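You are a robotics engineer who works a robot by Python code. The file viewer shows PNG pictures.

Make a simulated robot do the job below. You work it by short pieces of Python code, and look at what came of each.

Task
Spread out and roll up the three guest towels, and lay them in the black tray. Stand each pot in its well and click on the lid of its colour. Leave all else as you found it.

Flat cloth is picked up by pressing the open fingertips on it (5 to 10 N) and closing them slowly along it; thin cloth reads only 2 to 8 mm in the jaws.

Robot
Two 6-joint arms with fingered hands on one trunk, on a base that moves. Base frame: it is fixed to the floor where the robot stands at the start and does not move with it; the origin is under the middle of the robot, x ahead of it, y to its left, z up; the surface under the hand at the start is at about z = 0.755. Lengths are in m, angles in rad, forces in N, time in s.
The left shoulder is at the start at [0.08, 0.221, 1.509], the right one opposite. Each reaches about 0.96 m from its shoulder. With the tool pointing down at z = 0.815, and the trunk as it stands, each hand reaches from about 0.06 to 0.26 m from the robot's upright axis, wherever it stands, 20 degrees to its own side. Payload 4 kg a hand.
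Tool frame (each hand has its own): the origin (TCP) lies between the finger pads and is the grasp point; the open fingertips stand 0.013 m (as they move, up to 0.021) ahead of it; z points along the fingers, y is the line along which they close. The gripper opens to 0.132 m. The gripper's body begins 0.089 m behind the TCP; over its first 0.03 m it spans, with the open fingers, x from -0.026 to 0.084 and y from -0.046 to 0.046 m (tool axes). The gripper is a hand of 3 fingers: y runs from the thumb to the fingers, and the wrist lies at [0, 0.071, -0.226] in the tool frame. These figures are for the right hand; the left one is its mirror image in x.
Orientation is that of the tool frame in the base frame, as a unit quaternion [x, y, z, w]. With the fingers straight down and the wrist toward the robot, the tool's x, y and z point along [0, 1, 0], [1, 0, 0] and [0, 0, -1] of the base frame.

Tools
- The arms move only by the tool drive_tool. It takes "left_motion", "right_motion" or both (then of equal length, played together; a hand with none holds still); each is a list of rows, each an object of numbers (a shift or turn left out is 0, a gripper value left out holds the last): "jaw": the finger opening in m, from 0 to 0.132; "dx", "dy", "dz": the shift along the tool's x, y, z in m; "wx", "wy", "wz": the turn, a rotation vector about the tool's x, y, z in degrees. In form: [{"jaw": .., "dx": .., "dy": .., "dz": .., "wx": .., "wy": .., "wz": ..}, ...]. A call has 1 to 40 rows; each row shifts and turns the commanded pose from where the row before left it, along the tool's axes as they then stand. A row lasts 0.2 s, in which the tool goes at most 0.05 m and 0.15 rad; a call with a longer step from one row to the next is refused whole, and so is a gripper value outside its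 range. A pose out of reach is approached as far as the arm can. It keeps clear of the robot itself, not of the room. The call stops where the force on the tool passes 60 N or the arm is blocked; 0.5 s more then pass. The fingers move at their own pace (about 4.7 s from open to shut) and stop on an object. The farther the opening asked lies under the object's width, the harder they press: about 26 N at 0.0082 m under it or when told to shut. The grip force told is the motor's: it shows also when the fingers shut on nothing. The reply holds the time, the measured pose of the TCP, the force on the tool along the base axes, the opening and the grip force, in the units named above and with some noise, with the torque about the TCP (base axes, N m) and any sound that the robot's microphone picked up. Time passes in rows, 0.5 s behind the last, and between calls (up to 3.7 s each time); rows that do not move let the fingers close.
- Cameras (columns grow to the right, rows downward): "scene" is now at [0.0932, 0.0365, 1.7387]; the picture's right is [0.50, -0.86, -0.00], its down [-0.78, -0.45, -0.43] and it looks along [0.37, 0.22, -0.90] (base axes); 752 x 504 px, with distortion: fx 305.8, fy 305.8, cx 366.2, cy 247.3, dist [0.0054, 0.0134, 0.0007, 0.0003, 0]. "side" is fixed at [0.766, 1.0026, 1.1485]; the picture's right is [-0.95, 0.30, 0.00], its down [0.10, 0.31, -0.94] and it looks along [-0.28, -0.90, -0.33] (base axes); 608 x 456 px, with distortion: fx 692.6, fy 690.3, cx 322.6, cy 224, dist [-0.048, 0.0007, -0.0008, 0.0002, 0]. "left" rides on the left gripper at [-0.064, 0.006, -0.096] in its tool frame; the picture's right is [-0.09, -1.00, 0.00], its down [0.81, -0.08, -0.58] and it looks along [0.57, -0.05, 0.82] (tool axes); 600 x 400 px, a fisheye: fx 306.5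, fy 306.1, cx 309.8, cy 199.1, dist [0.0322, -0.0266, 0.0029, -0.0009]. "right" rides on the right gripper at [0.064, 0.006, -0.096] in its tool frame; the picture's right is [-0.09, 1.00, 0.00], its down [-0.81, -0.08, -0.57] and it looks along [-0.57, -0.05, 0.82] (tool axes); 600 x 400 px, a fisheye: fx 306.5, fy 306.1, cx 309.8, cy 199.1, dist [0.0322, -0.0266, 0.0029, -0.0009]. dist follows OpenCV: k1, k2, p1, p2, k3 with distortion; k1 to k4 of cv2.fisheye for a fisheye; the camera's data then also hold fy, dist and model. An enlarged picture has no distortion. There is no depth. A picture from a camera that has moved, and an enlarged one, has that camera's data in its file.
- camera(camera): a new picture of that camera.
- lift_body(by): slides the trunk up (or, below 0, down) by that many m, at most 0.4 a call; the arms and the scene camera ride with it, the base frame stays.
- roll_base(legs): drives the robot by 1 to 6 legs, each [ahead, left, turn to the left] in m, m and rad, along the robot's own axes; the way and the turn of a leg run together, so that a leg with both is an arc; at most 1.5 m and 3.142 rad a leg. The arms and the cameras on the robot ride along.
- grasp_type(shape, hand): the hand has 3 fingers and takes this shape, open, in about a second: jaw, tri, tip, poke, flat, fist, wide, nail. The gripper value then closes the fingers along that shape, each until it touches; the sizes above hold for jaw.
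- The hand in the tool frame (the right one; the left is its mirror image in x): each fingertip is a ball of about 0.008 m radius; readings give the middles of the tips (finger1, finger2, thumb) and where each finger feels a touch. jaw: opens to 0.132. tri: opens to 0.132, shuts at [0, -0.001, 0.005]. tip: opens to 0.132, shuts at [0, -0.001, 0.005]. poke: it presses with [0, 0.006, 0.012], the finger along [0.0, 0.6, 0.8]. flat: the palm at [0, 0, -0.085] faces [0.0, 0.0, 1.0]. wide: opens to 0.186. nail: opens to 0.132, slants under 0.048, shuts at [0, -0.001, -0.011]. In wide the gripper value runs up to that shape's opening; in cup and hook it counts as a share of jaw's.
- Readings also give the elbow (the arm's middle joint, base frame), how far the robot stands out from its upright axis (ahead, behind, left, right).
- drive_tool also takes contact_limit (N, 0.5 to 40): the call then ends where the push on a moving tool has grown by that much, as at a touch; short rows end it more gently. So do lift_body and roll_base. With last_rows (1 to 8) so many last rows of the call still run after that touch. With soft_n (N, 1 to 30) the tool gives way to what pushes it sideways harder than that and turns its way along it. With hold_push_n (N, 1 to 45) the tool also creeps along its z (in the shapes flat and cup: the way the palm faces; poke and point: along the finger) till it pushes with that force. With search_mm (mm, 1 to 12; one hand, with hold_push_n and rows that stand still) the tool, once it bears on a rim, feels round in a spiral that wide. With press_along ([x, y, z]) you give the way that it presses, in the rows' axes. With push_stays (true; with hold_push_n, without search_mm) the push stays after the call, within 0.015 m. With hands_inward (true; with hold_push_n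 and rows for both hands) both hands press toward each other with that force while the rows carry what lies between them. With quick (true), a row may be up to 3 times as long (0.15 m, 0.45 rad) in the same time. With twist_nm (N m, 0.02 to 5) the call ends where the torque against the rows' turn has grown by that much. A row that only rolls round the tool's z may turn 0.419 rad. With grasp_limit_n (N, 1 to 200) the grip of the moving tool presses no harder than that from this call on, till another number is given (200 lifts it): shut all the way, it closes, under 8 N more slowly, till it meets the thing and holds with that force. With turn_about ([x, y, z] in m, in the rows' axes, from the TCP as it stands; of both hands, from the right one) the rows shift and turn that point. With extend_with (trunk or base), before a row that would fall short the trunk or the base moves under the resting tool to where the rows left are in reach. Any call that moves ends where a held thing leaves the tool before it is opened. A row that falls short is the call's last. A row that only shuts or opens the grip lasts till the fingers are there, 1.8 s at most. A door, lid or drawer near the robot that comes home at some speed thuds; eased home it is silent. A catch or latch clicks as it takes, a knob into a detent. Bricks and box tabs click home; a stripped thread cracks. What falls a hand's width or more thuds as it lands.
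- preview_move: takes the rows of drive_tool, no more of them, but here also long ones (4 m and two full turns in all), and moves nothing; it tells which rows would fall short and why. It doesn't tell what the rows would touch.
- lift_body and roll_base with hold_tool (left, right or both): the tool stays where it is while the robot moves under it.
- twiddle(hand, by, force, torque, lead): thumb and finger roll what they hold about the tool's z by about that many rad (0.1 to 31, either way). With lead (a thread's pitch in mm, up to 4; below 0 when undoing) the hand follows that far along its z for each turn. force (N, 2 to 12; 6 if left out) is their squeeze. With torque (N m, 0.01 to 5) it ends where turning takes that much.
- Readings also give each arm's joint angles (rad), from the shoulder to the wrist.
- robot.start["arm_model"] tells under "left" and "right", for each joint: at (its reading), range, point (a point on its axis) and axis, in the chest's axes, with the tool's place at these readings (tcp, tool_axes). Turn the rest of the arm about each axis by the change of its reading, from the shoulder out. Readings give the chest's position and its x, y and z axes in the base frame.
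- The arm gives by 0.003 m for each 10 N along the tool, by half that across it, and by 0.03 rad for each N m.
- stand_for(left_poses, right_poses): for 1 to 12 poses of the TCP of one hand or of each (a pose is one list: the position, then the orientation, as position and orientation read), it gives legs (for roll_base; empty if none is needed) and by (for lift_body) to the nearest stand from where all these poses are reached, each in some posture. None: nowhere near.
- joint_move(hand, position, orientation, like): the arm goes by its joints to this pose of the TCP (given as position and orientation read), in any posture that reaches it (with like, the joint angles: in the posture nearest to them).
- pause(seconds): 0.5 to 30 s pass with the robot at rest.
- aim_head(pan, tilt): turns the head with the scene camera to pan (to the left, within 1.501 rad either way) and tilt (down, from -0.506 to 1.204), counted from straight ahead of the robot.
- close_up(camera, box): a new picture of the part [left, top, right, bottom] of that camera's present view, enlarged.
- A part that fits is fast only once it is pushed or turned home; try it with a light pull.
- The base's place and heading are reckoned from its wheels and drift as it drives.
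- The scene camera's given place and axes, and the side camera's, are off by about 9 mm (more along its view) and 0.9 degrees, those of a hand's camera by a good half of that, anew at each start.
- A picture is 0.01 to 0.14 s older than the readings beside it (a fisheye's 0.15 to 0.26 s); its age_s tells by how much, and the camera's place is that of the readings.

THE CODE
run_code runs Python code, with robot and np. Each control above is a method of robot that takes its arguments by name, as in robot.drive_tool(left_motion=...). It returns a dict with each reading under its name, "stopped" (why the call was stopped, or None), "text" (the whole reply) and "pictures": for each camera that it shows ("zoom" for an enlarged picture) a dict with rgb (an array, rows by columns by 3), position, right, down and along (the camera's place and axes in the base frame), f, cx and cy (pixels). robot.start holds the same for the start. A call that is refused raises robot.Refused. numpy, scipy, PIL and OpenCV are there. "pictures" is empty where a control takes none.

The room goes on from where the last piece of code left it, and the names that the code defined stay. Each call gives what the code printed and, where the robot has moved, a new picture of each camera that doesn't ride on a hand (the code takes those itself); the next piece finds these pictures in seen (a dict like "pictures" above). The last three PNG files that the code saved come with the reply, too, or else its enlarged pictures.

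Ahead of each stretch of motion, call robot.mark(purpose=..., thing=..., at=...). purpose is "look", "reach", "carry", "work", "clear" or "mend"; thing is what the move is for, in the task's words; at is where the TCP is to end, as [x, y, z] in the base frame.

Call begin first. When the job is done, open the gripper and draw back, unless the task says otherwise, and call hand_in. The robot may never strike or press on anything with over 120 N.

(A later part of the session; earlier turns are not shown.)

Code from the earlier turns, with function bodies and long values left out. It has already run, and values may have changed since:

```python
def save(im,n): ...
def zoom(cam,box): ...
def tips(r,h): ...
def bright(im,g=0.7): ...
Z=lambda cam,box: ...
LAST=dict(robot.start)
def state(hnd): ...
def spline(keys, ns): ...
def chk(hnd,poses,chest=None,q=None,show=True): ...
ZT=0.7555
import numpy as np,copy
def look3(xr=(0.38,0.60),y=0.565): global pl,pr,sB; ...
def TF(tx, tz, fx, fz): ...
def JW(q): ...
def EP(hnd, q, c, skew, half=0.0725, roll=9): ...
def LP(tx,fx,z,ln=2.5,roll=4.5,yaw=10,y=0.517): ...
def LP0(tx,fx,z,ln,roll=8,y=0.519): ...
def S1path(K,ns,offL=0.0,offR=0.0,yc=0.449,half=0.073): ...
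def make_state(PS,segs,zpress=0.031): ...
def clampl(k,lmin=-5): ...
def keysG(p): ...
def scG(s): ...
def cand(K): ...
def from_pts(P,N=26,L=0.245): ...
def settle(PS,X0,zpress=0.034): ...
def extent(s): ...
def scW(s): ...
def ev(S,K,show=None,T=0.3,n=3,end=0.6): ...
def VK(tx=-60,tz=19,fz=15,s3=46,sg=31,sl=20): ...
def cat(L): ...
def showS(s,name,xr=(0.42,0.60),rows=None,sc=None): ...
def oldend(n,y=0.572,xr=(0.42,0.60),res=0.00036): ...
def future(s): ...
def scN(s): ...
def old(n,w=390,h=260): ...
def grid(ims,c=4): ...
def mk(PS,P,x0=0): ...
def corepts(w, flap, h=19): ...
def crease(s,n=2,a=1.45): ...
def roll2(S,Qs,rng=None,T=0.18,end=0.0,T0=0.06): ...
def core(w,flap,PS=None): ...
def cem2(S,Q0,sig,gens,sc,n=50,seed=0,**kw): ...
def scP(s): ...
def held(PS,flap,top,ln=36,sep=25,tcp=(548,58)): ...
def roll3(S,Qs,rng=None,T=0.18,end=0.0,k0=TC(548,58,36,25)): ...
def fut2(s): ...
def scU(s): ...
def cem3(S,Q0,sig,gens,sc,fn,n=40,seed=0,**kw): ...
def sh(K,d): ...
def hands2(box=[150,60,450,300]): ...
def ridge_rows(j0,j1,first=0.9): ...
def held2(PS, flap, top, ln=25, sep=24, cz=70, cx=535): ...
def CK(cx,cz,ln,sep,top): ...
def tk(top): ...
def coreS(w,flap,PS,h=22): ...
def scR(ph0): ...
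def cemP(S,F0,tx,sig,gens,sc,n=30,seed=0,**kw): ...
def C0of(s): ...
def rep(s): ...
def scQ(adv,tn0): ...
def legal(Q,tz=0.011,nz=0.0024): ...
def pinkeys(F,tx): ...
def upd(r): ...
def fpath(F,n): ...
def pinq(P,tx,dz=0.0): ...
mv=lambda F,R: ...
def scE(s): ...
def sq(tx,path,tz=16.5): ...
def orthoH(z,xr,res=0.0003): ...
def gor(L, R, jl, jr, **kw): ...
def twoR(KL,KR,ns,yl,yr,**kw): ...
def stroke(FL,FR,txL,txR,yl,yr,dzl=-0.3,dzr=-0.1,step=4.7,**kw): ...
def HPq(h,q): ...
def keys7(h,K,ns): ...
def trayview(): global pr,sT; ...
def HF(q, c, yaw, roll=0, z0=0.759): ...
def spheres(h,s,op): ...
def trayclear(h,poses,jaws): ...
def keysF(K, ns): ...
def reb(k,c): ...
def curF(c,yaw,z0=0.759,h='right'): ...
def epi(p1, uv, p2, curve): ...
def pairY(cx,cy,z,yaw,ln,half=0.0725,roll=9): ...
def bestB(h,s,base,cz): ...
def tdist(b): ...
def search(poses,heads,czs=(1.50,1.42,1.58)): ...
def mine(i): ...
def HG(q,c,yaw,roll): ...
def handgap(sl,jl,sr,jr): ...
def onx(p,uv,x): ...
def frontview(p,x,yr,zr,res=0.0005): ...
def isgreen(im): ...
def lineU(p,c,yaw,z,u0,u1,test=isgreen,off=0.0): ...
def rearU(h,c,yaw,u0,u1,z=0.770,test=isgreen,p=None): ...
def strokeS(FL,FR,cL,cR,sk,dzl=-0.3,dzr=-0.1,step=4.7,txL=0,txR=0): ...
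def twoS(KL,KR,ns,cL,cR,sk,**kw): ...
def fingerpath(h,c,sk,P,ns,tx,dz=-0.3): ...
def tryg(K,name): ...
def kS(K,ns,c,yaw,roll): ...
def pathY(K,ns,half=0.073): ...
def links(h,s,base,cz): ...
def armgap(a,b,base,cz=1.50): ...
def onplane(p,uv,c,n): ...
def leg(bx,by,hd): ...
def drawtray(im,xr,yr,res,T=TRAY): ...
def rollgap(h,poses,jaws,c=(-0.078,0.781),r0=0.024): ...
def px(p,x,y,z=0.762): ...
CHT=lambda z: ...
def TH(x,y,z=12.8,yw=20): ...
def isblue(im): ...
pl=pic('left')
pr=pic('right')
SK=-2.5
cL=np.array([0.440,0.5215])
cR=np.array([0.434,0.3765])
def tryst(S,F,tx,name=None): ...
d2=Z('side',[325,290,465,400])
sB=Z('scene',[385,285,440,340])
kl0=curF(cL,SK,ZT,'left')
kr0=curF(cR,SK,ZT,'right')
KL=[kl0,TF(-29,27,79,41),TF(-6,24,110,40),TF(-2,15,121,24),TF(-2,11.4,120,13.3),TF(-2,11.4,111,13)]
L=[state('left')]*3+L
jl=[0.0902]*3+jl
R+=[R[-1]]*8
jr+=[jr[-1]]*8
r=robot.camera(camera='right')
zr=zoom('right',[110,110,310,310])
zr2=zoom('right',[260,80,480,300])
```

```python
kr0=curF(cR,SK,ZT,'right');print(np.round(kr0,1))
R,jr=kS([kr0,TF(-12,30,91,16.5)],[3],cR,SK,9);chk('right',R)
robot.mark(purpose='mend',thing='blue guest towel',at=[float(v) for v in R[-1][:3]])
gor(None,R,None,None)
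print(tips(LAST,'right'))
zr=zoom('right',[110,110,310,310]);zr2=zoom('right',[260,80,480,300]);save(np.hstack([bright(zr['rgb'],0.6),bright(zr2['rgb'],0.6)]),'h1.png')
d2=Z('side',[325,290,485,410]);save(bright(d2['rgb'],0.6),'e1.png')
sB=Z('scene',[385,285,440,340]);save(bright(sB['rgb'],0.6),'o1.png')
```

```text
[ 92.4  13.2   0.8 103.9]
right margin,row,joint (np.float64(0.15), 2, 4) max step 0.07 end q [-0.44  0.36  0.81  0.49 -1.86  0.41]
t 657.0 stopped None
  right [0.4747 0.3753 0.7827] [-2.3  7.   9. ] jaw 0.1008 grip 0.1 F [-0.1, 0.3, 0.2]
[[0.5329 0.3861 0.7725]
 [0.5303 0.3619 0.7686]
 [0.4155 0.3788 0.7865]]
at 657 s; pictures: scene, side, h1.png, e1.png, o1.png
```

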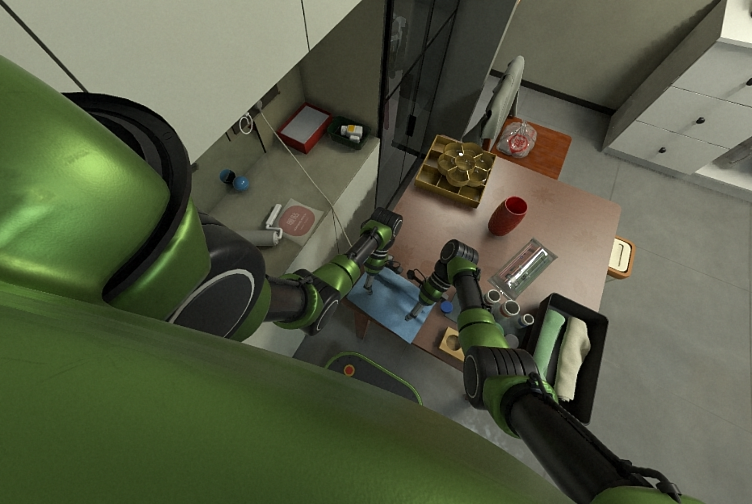

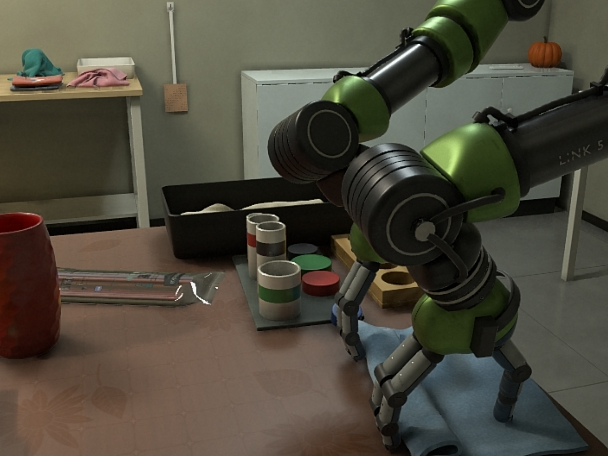

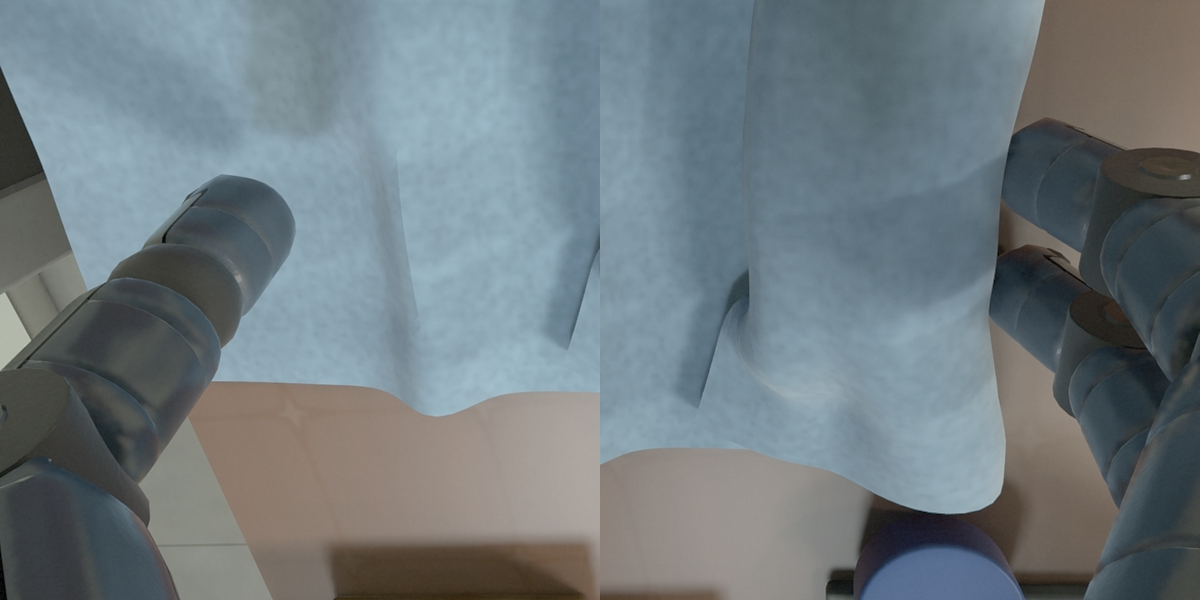

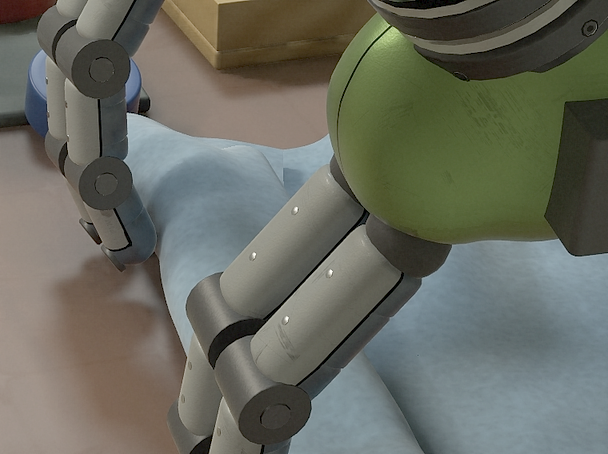

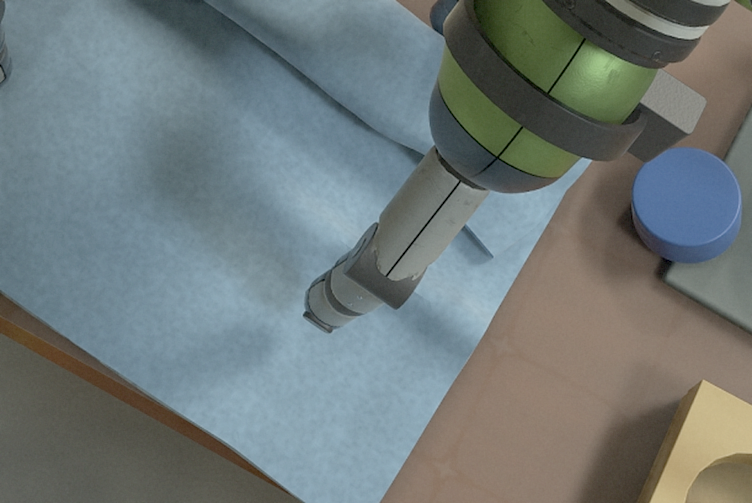

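```python
kl0=curF(cL,SK,ZT,'left');kr0=curF(cR,SK,ZT,'right');print(np.round(kl0,1),np.round(kr0,1))
FS7=[(4,11.8),(-5,12.4),(-14,15.5),(-24,22.5),(-38,28.5),(-52,31),(-66,31),(-74,30)]
R0_,jr0=kS([kr0,TF(-12,12,98,13.4),TF(-16,11.4,97,13)],[3,1],cR,SK,9)
L,R,jl,jr=strokeS([(108,12.8)]+mv(FS7,99),[(97,13)]+mv(FS7,88),cL,cR,SK,-0.1,0.1,txL=-1,txR=-16)
L=[state('left')]*4+L;jl=[LAST['left_grip_width']]*4+jl;R=R0_+R;jr=jr0+jr
chk('left',L);chk('right',R);print(np.round(jr,3),min(handgap(a,j,b,k)[0] for a,j,b,k in zip(L,jl,R,jr)))
robot.mark(purpose='work',thing='blue guest towel',at=[float(v) for v in R[-1][:3]])
gor(L,R,jl,jr)
look3((0.40,0.58),0.566);print(tips(LAST,'left'),tips(LAST,'right'),jl[-1],jr[-1])
print(rearU('left',cL,SK,20,110,p=pl,test=isblue),rearU('right',cR,SK,10,110,p=pr,test=isblue))
```

```text
[111.4  12.2   0.5 114.5] [ 98.4  15.6  -7.  117.3]
left margin,row,joint (np.float64(0.06), 5, 4) max step 0.07 end q [-0.08 -0.31  1.61  0.13 -1.44 -0.08]
right margin,row,joint (np.float64(0.19), 0, 4) max step 0.06 end q [-0.72 -0.13  1.47  0.23 -1.42  0.63]
[0.096 0.094 0.094 0.097 0.092 0.087 0.083 0.078 0.074 0.069 0.065 0.061
 0.056 0.052 0.048 0.044 0.039 0.035 0.031 0.026 0.022 0.018] 0.0101
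t 661.9 stopped stopped in row 22 (right hand): the held thing left the tool; the commanded pose is now the measured one
  left [0.4508 0.5209 0.781 ] [ -2.4 -32.1  -9.2] jaw 0.0149 grip 6.6 F [1.1, -1.0, -0.2]
  right [0.4311 0.3759 0.782 ] [ -2.6 -28.    9.1] jaw 0.0198 grip 7.9 F [0.2, 0.6, 0.6]
[[0.4604 0.5081 0.7853]
 [0.4641 0.5319 0.7816]
 [0.4417 0.5219 0.7748]] [[0.444  0.3871 0.7875]
 [0.4454 0.3635 0.7833]
 [0.4203 0.3768 0.7745]] 0.014365584207008165 0.017654312630939827
[47.  47.5 48. ] [32.5 34.5 36. ]
at 662 s; pictures: scene, side, e1.png, h1.png, o1.png
```

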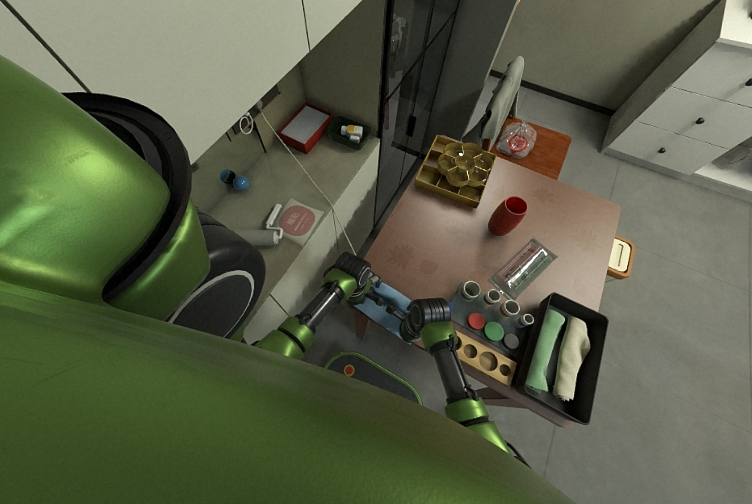

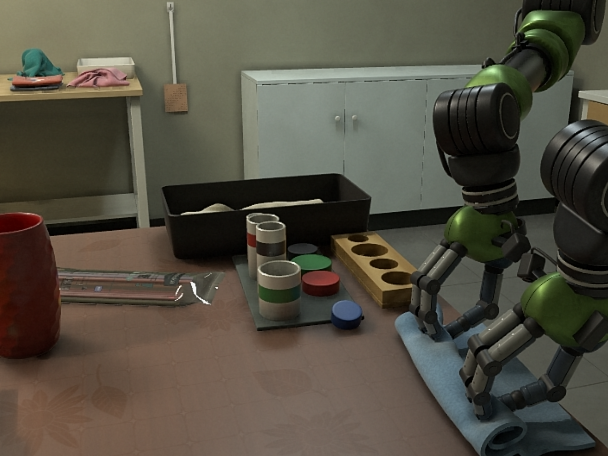

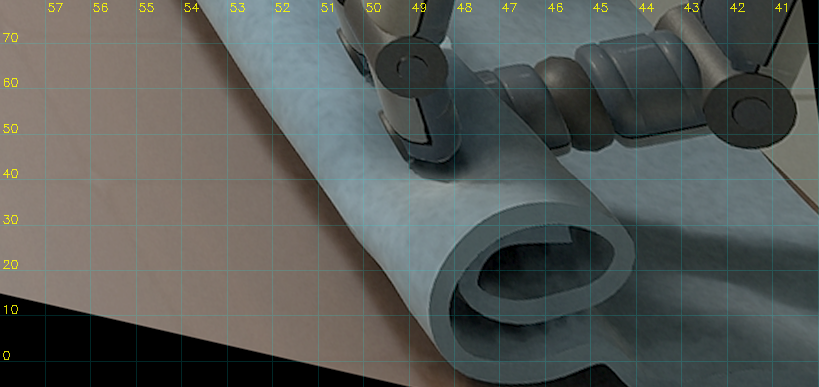

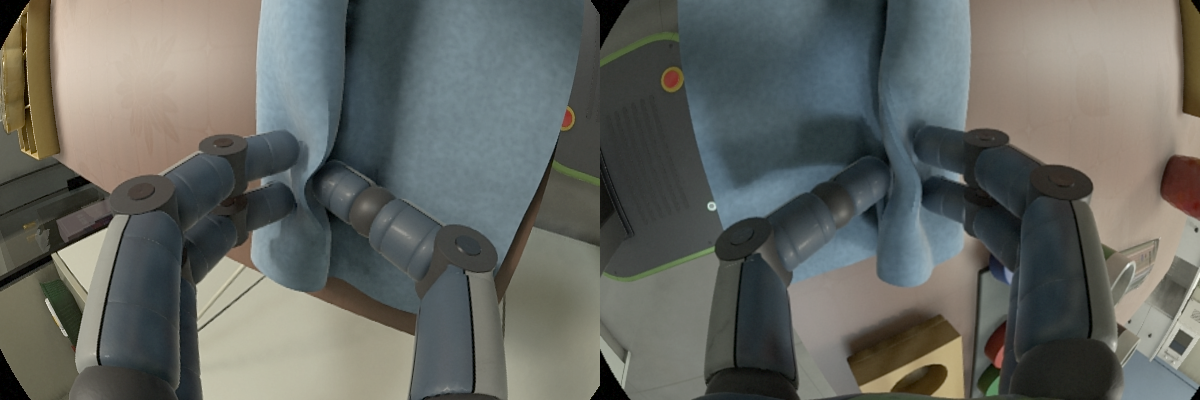

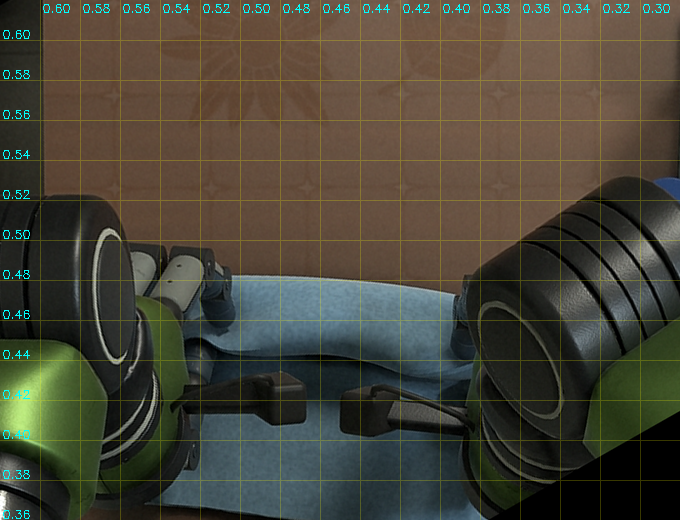

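```python
kl0=curF(cL,SK,ZT,'left');kr0=curF(cR,SK,ZT,'right');print(np.round(kl0,1),np.round(kr0,1))
ql=pinq([(26,28)],-7,-0.8)[0];qr=pinq([(13,29)],-23,-0.8)[0];print(np.round(ql,1),np.round(qr,1))
L,jl=kS([kl0,ql],[3],cL,SK,-9);R,jr=kS([kr0,qr],[3],cR,SK,9)
cL3=np.array([0.484,0.5205]);cR3=np.array([0.498,0.3755])
L+=[L[-1]]+spline([L[-1],HG(ql,cL3,0,-9)],[7]);R+=[R[-1]]+spline([R[-1],HG(qr,cR3,0,9)],[7]);jl+=[jl[-1]]*8;jr+=[jr[-1]]*8
chk('left',L);chk('right',R)
robot.mark(purpose='work',thing='blue guest towel',at=[float(v) for v in R[-1][:3]])
gor(L,R,jl,jr)
look3((0.40,0.58),0.566);print(tips(LAST,'left'),tips(LAST,'right'),jl[-1],jr[-1])
print(rearU('left',cL3,0,20,110,p=pl,test=isblue),rearU('right',cR3,0,10,110,p=pr,test=isblue))
```

```text
[26.5 30.  32.1 31.4] [15.3 31.  28.  36.3]
[26.  28.  24.7 36.3] [13.  29.  24.2 39.5]
left margin,row,joint (np.float64(0.4), 10, 4) max step 0.05 end q [-0.07 -0.13  1.47  0.14 -1.61 -0.03]
right margin,row,joint (np.float64(0.49), 9, 4) max step 0.02 end q [-0.57  0.04  1.3   0.25 -1.52  0.45]
t 665.0 stopped None
  left [0.4912 0.5207 0.7798] [  0.1 -24.4  -9. ] jaw 0.0198 grip 0.1 F [-0.2, -0.6, 0.0]
  right [0.4907 0.3753 0.7809] [ -0.2 -24.    9.1] jaw 0.0232 grip 0.1 F [-1.0, 0.6, 0.9]
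[[0.5081 0.5086 0.784 ]
 [0.5107 0.5325 0.7813]
 [0.4757 0.5199 0.7686]] [[0.5093 0.3887 0.7863]
 [0.511  0.3636 0.7827]
 [0.473  0.3761 0.7684]] 0.019828954805064043 0.02297452194434451
[24.  32.5 44.5] [26.5 27.5 28. ]
at 665 s; pictures: scene, side, e1.png, h1.png, o1.png
```

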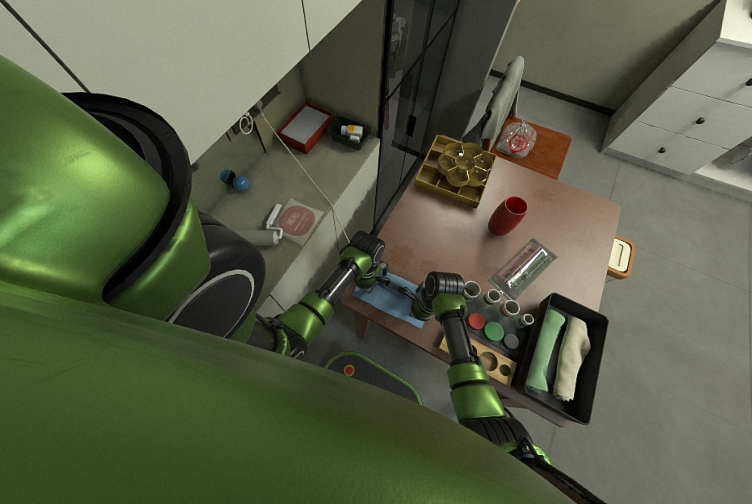

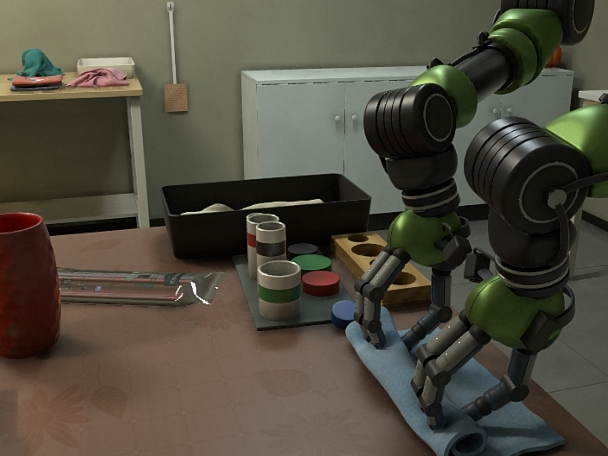

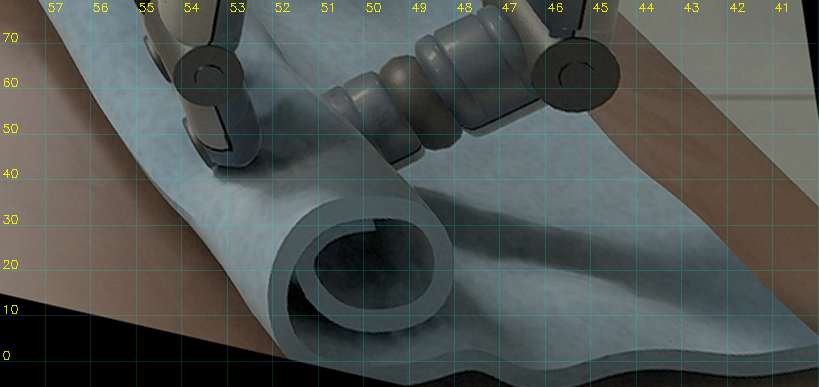

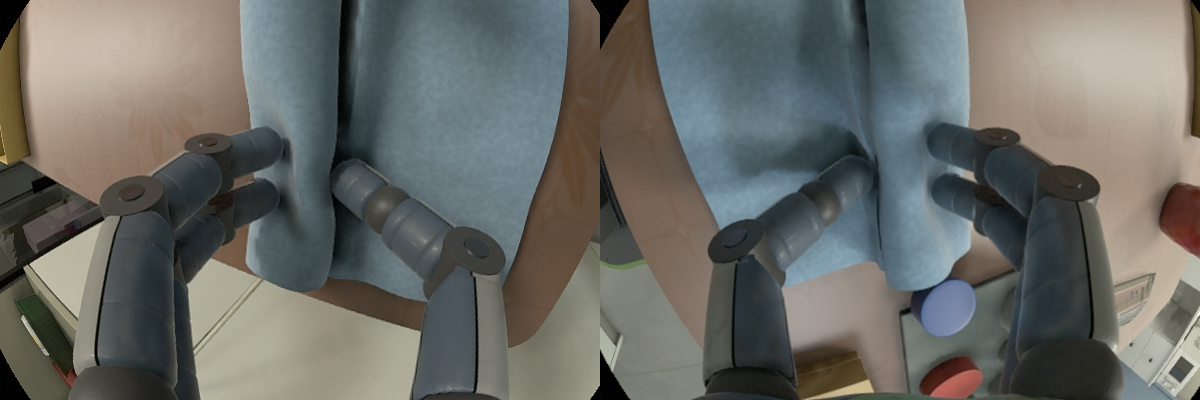

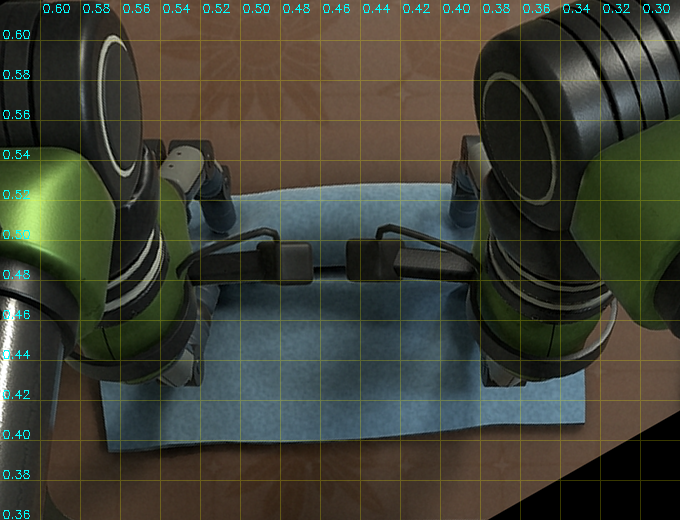

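```python
SK=0.0;cL=np.array([0.421,0.5205]);cR=np.array([0.423,0.3755])
kl0=curF(cL,SK,ZT,'left');kr0=curF(cR,SK,ZT,'right');print(np.round(kl0,1),np.round(kr0,1))
def opening(k0,c,roll,n=15,tx=-30):
    P=[];J=[];f,fz=k0[0],k0[1];t0=f-k0[3]*np.cos(np.radians(k0[2]));z0_=fz-k0[3]*np.sin(np.radians(k0[2]))
    for i in range(1,n+1):
        q=TF(t0+(tx-t0)*i/n,min(20,z0_+3*i),f,fz);P.append(HG(q,c,SK,roll));J.append(JW(q))
    return P,J,q
L,jl,ql=opening(kl0,cL,-9);R,jr,qr=opening(kr0,cR,9)
def hop(q,R_,c,roll):
    return kS([q,TF(-27,30,q[0]+4,50),TF(-4,27,R_+13,48),TF(0,16,R_+23,26),TF(0,11.5,R_+22,13.5),TF(0,11.5,R_+12,13.2)],[2,2,2,1,2],c,SK,roll)
L2,jl2=hop(ql,103,cL,-9);R2,jr2=hop(qr,103,cR,9)
LL=L+L2+[L2[-1]]*8;JL=jl+jl2+[jl2[-1]]*8;RR=R+[R[-1]]*8+R2;JR=jr+[jr[-1]]*8+jr2
chk('left',LL);chk('right',RR);print(min(handgap(a,j,b,k)[0] for a,j,b,k in zip(LL,JL,RR,JR)))
robot.mark(purpose='work',thing='blue guest towel',at=[float(v) for v in RR[-1][:3]])
gor(LL,RR,JL,JR)
look3((0.40,0.58),0.566);print(tips(LAST,'left'),tips(LAST,'right'),JL[-1],JR[-1])
print(rearU('left',cL,SK,75,130,p=pl,test=isblue),rearU('right',cR,SK,75,130,p=pr,test=isblue))
```

```text
[88.6 27.7 24.4 36.3] [87.7 29.4 24.  39.7]
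left margin,row,joint (np.float64(0.04), 13, 4) max step 0.13 end q [-0.06  0.12  1.14  0.17 -1.95  0.  ]
right margin,row,joint (np.float64(0.21), 22, 4) max step 0.13 end q [-0.47  0.29  0.92  0.41 -1.78  0.38]
0.0096
t 672.0 stopped None
  left [0.4793 0.5203 0.7723] [-0.  -0.9 -9. ] jaw 0.089 grip 0.4 F [0.3, -0.9, 0.5]
  right [0.4799 0.3752 0.7719] [ 0.1 -0.9  9. ] jaw 0.0964 grip 6.2 F [-0.4, 0.1, 2.4]
[[0.5301 0.5065 0.7703]
 [0.531  0.5311 0.766 ]
 [0.4274 0.5193 0.7673]] [[0.5351 0.3881 0.769 ]
 [0.5365 0.3637 0.765 ]
 [0.4264 0.3755 0.7671]] 0.09851256453101113 0.09851256453101113
[101.  105.  106.5] [109.   97.5  98.5]
at 672 s; pictures: scene, side, e1.png, h1.png, o1.png
```

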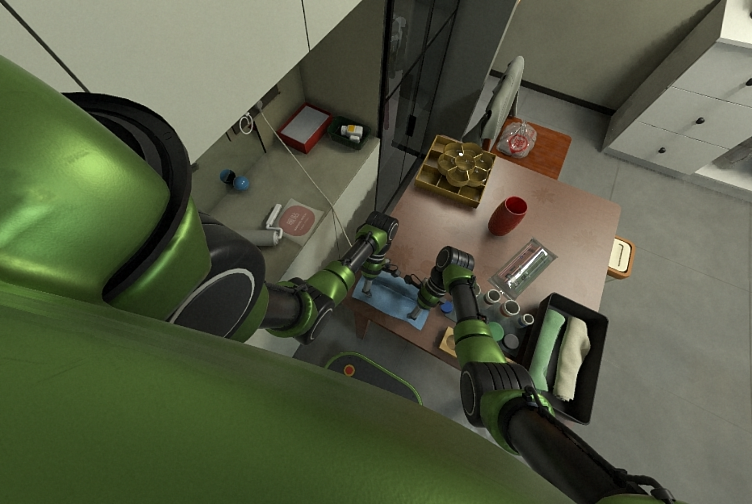

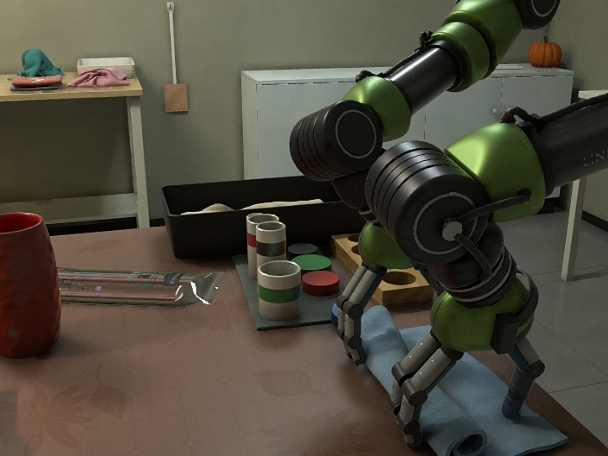

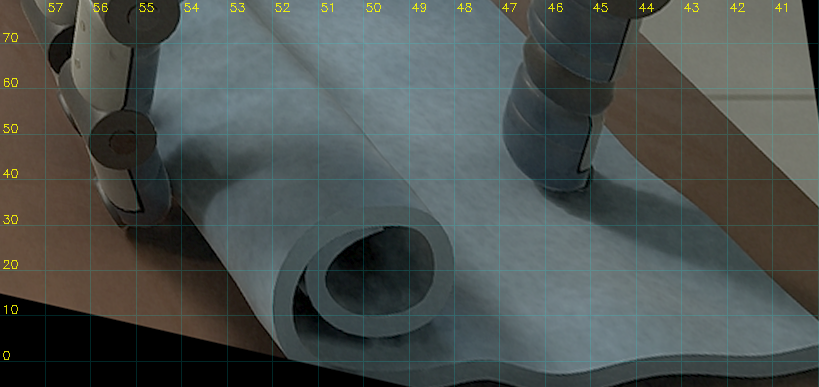

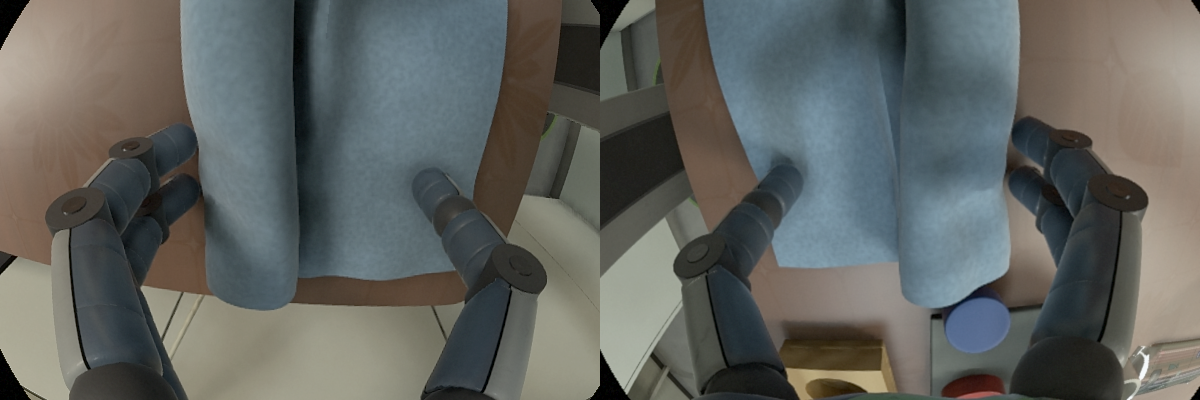

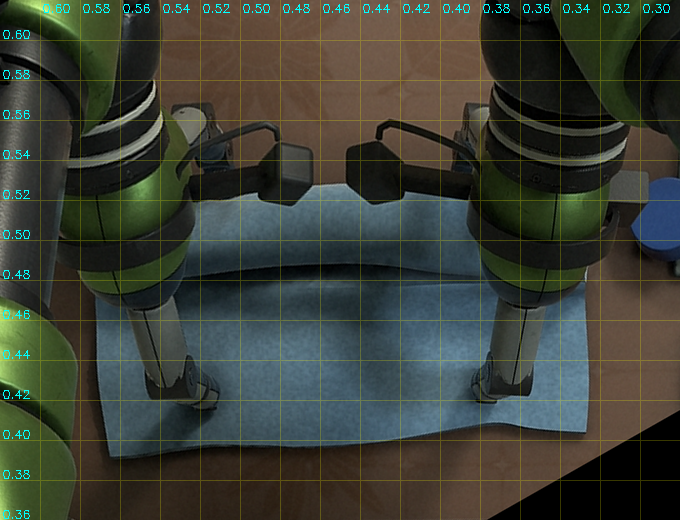

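```python
kl0=curF(cL,SK,ZT,'left');kr0=curF(cR,SK,ZT,'right');print(np.round(kl0,1),np.round(kr0,1))
FS8=[(4,12.2),(-5,13),(-15,18.5),(-25,26),(-39,31.5),(-53,34),(-67,34.5),(-72,34)]
L,R,jl,jr=strokeS([(110,12.8)]+mv(FS8,101),[(111,12.8)]+mv(FS8,100),cL,cR,SK,-0.1,0.2,txL=0,txR=-1)
chk('left',L);chk('right',R)
robot.mark(purpose='work',thing='blue guest towel',at=[float(v) for v in R[-1][:3]])
gor(L,R,jl,jr)
look3((0.38,0.56),0.570);print(tips(LAST,'left'),tips(LAST,'right'),jl[-1],jr[-1])
print(rearU('left',cL,SK,35,110,p=pl,test=isblue,z=0.774),rearU('right',cR,SK,35,110,p=pr,test=isblue,z=0.774))
```

```text
[111.1  13.1   0.9 105.5] [113.4  12.8   0.9 112.9]
left margin,row,joint (np.float64(0.06), 2, 4) max step 0.08 end q [-0.1  -0.38  1.66  0.13 -1.36 -0.03]
right margin,row,joint (np.float64(0.22), 1, 4) max step 0.07 end q [-0.76 -0.17  1.5   0.16 -1.31  0.63]
t 676.7 stopped None
  left [0.4325 0.5207 0.7825] [  0.  -35.7  -9. ] jaw 0.0186 grip 4.8 F [0.1, -1.3, 0.7]
  right [0.4345 0.3758 0.7828] [  0.1 -35.3   8.9] jaw 0.0186 grip 5.1 F [-0.4, 0.8, 1.2]
[[0.4457 0.5084 0.7899]
 [0.4474 0.5315 0.7873]
 [0.4241 0.5202 0.7727]] [[0.4461 0.3881 0.7897]
 [0.4503 0.3647 0.7863]
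 [0.4255 0.3759 0.7753]] 0.019117651990533672 0.018937654547785805
[41.5 37.5 46.5] [37.5 38.  38.5]
at 677 s; pictures: scene, side, e1.png, h1.png, o1.png
```

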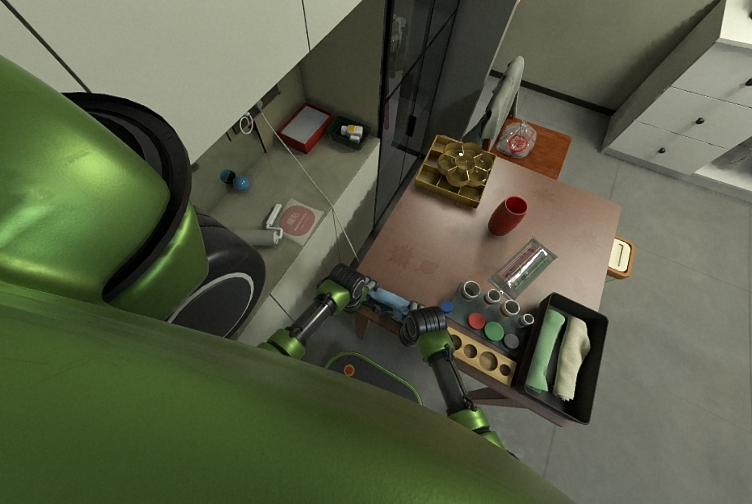

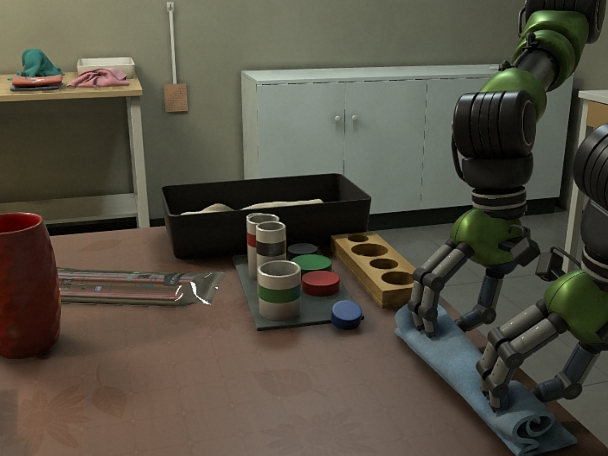

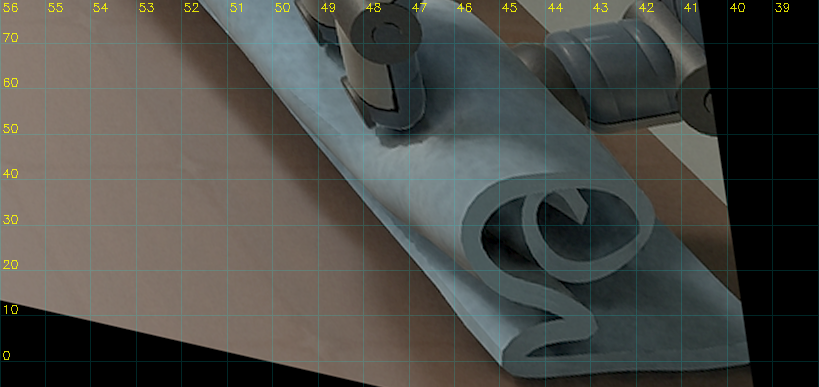

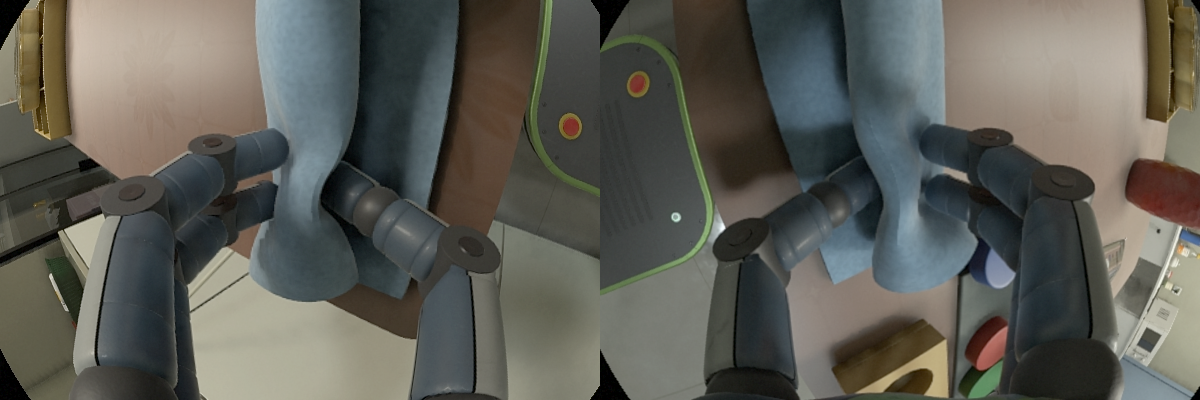

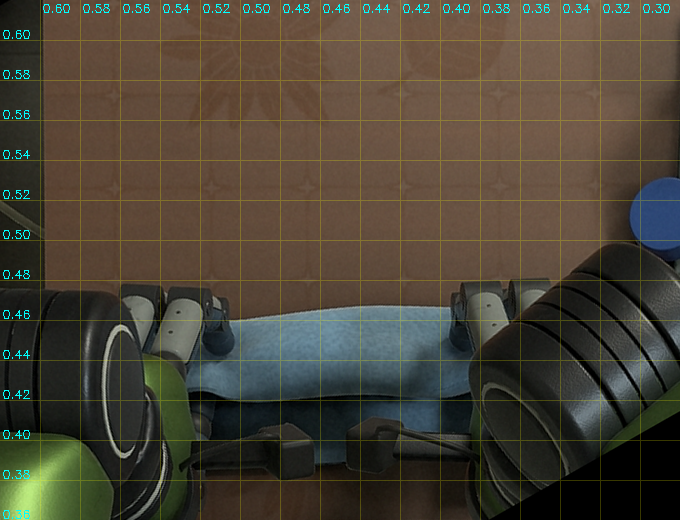

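```python
sl,sr=state('left'),state('right')
def dpath(s,D,ns):return spline([s]+[s+np.array([d[0],0,d[1],0,d[2],0]) for d in D],ns)
D=[(0.010,0.022,0),(0.036,0.036,0)]
L=[sl]*2+dpath(sl,D,[3,3]);R=[sr]*2+dpath(sr,D,[3,3]);chk('left',L);chk('right',R)
robot.mark(purpose='mend',thing='blue guest towel',at=[float(v) for v in R[-1][:3]])
gor(L,R,0.012,0.012,grasp_limit_n=6)
look3((0.38,0.56),0.570);print(tips(LAST,'left'),tips(LAST,'right'))
save(bright(Z('side',[340,270,600,456])['rgb'],0.6),'o1.png')
```

```text
left margin,row,joint (np.float64(0.53), 7, 4) max step 0.03 end q [-0.09 -0.32  1.73  0.13 -1.48 -0.03]
right margin,row,joint (np.float64(0.57), 7, 4) max step 0.03 end q [-0.68 -0.12  1.56  0.15 -1.43  0.57]
t 678.9 stopped None
  left [0.4684 0.521  0.8177] [ -0.  -35.8  -8.9] jaw 0.0146 grip 5.9 F [-0.6, -0.8, 0.1]
  right [0.4709 0.3755 0.8187] [  0.1 -35.1   8.9] jaw 0.0096 grip 0.8 F [-1.3, 0.4, 0.4]
[[0.4803 0.5086 0.8241]
 [0.4837 0.532  0.8211]
 [0.46   0.5205 0.8079]] [[0.4838 0.3885 0.8232]
 [0.4863 0.3647 0.8209]
 [0.4626 0.3765 0.8084]]
at 679 s; pictures: scene, side, e1.png, h1.png, o1.png
```

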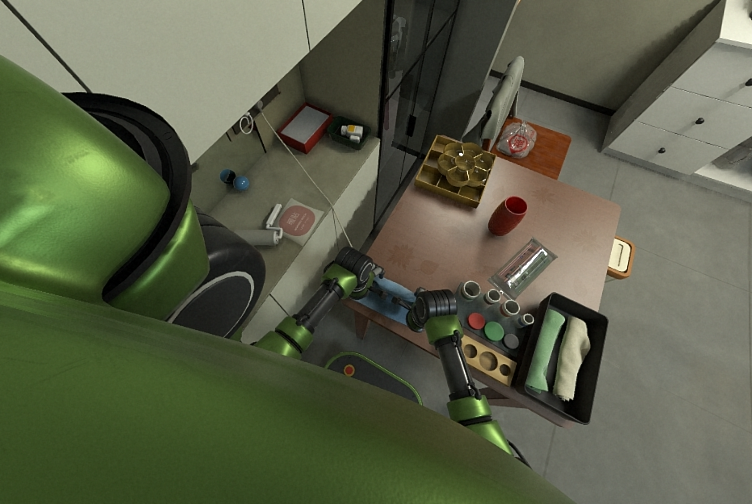

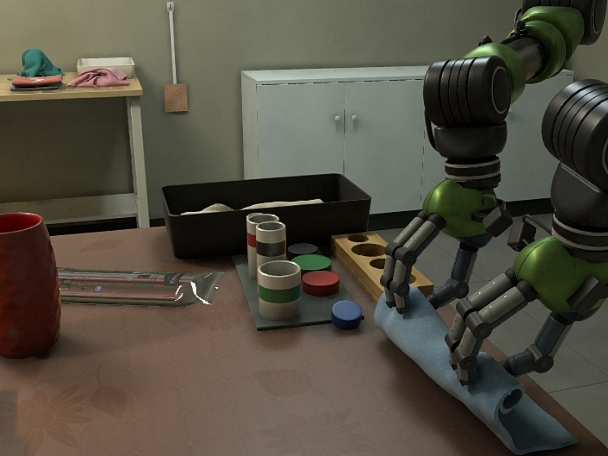

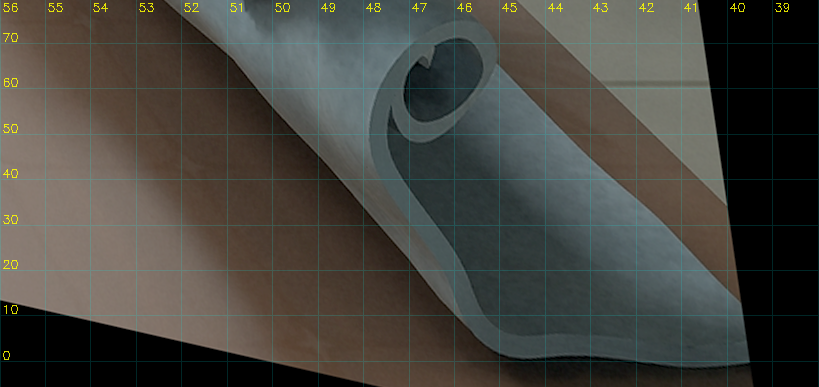

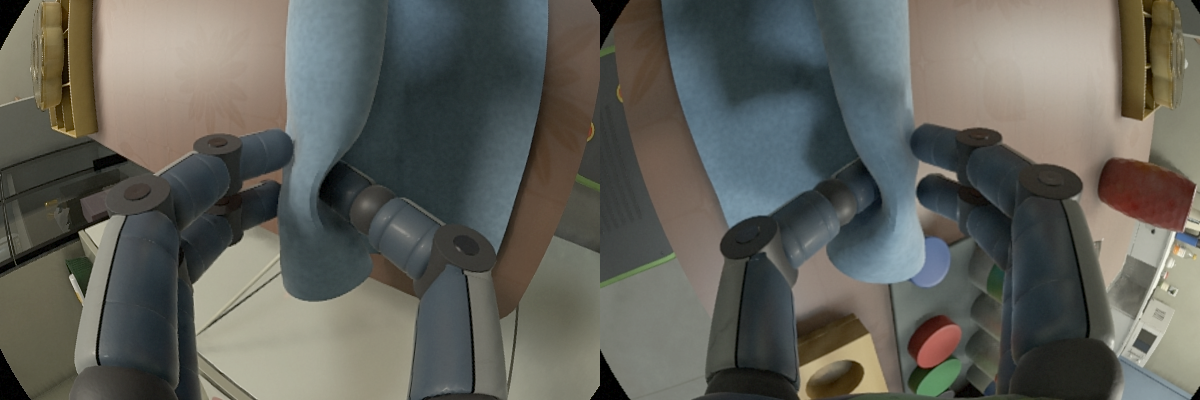

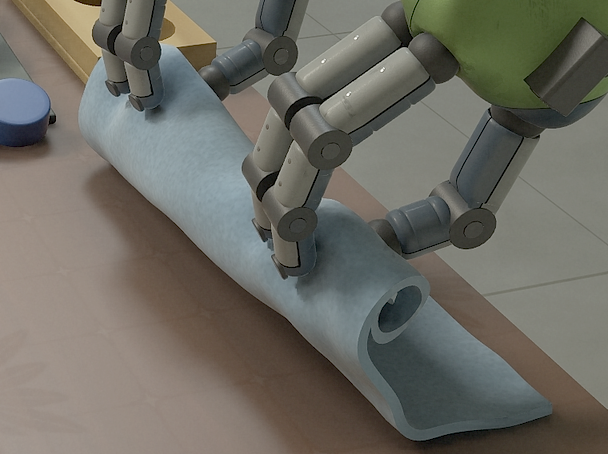

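```python
sl,sr=state('left'),state('right')
def to(s,x,z,ln=None):
    o=s.copy();o[0]=x;o[2]=z
    if ln is not None:o[4]=-ln
    return o
L=spline([sl,to(sl,0.495,0.805),to(sl,0.513,0.788,34),to(sl,0.516,0.781,33)],[3,2,2]);R=spline([sr,to(sr,0.495,0.805),to(sr,0.511,0.788,34),to(sr,0.514,0.781,33)],[3,2,2]);chk('left',L);chk('right',R)
robot.mark(purpose='mend',thing='blue guest towel',at=[float(v) for v in R[-1][:3]])
gor(L,R,0.012,0.007,grasp_limit_n=6)
look3((0.40,0.58),0.570);print(tips(LAST,'left'),tips(LAST,'right'))
```

```text
left margin,row,joint (np.float64(0.53), 0, 4) max step 0.06 end q [-0.07 -0.14  1.47  0.13 -1.45 -0.05]
right margin,row,joint (np.float64(0.58), 0, 4) max step 0.06 end q [-0.59  0.02  1.3   0.17 -1.37  0.46]
t 680.9 stopped None
  left [0.5162 0.5206 0.7818] [ -0.2 -33.2  -8.8] jaw 0.0146 grip 5.7 F [-0.3, -1.1, -0.3]
  right [0.5136 0.3759 0.7815] [  0.1 -33.2   9. ] jaw 0.0053 grip 0.6 F [-0.7, 0.7, 1.7]
[[0.5284 0.5081 0.7876]
 [0.5317 0.5315 0.7845]
 [0.5074 0.5201 0.7724]] [[0.5266 0.3885 0.7853]
 [0.5279 0.3651 0.782 ]
 [0.5064 0.3763 0.7725]]
at 681 s; pictures: scene, side, e1.png, h1.png, o1.png
```

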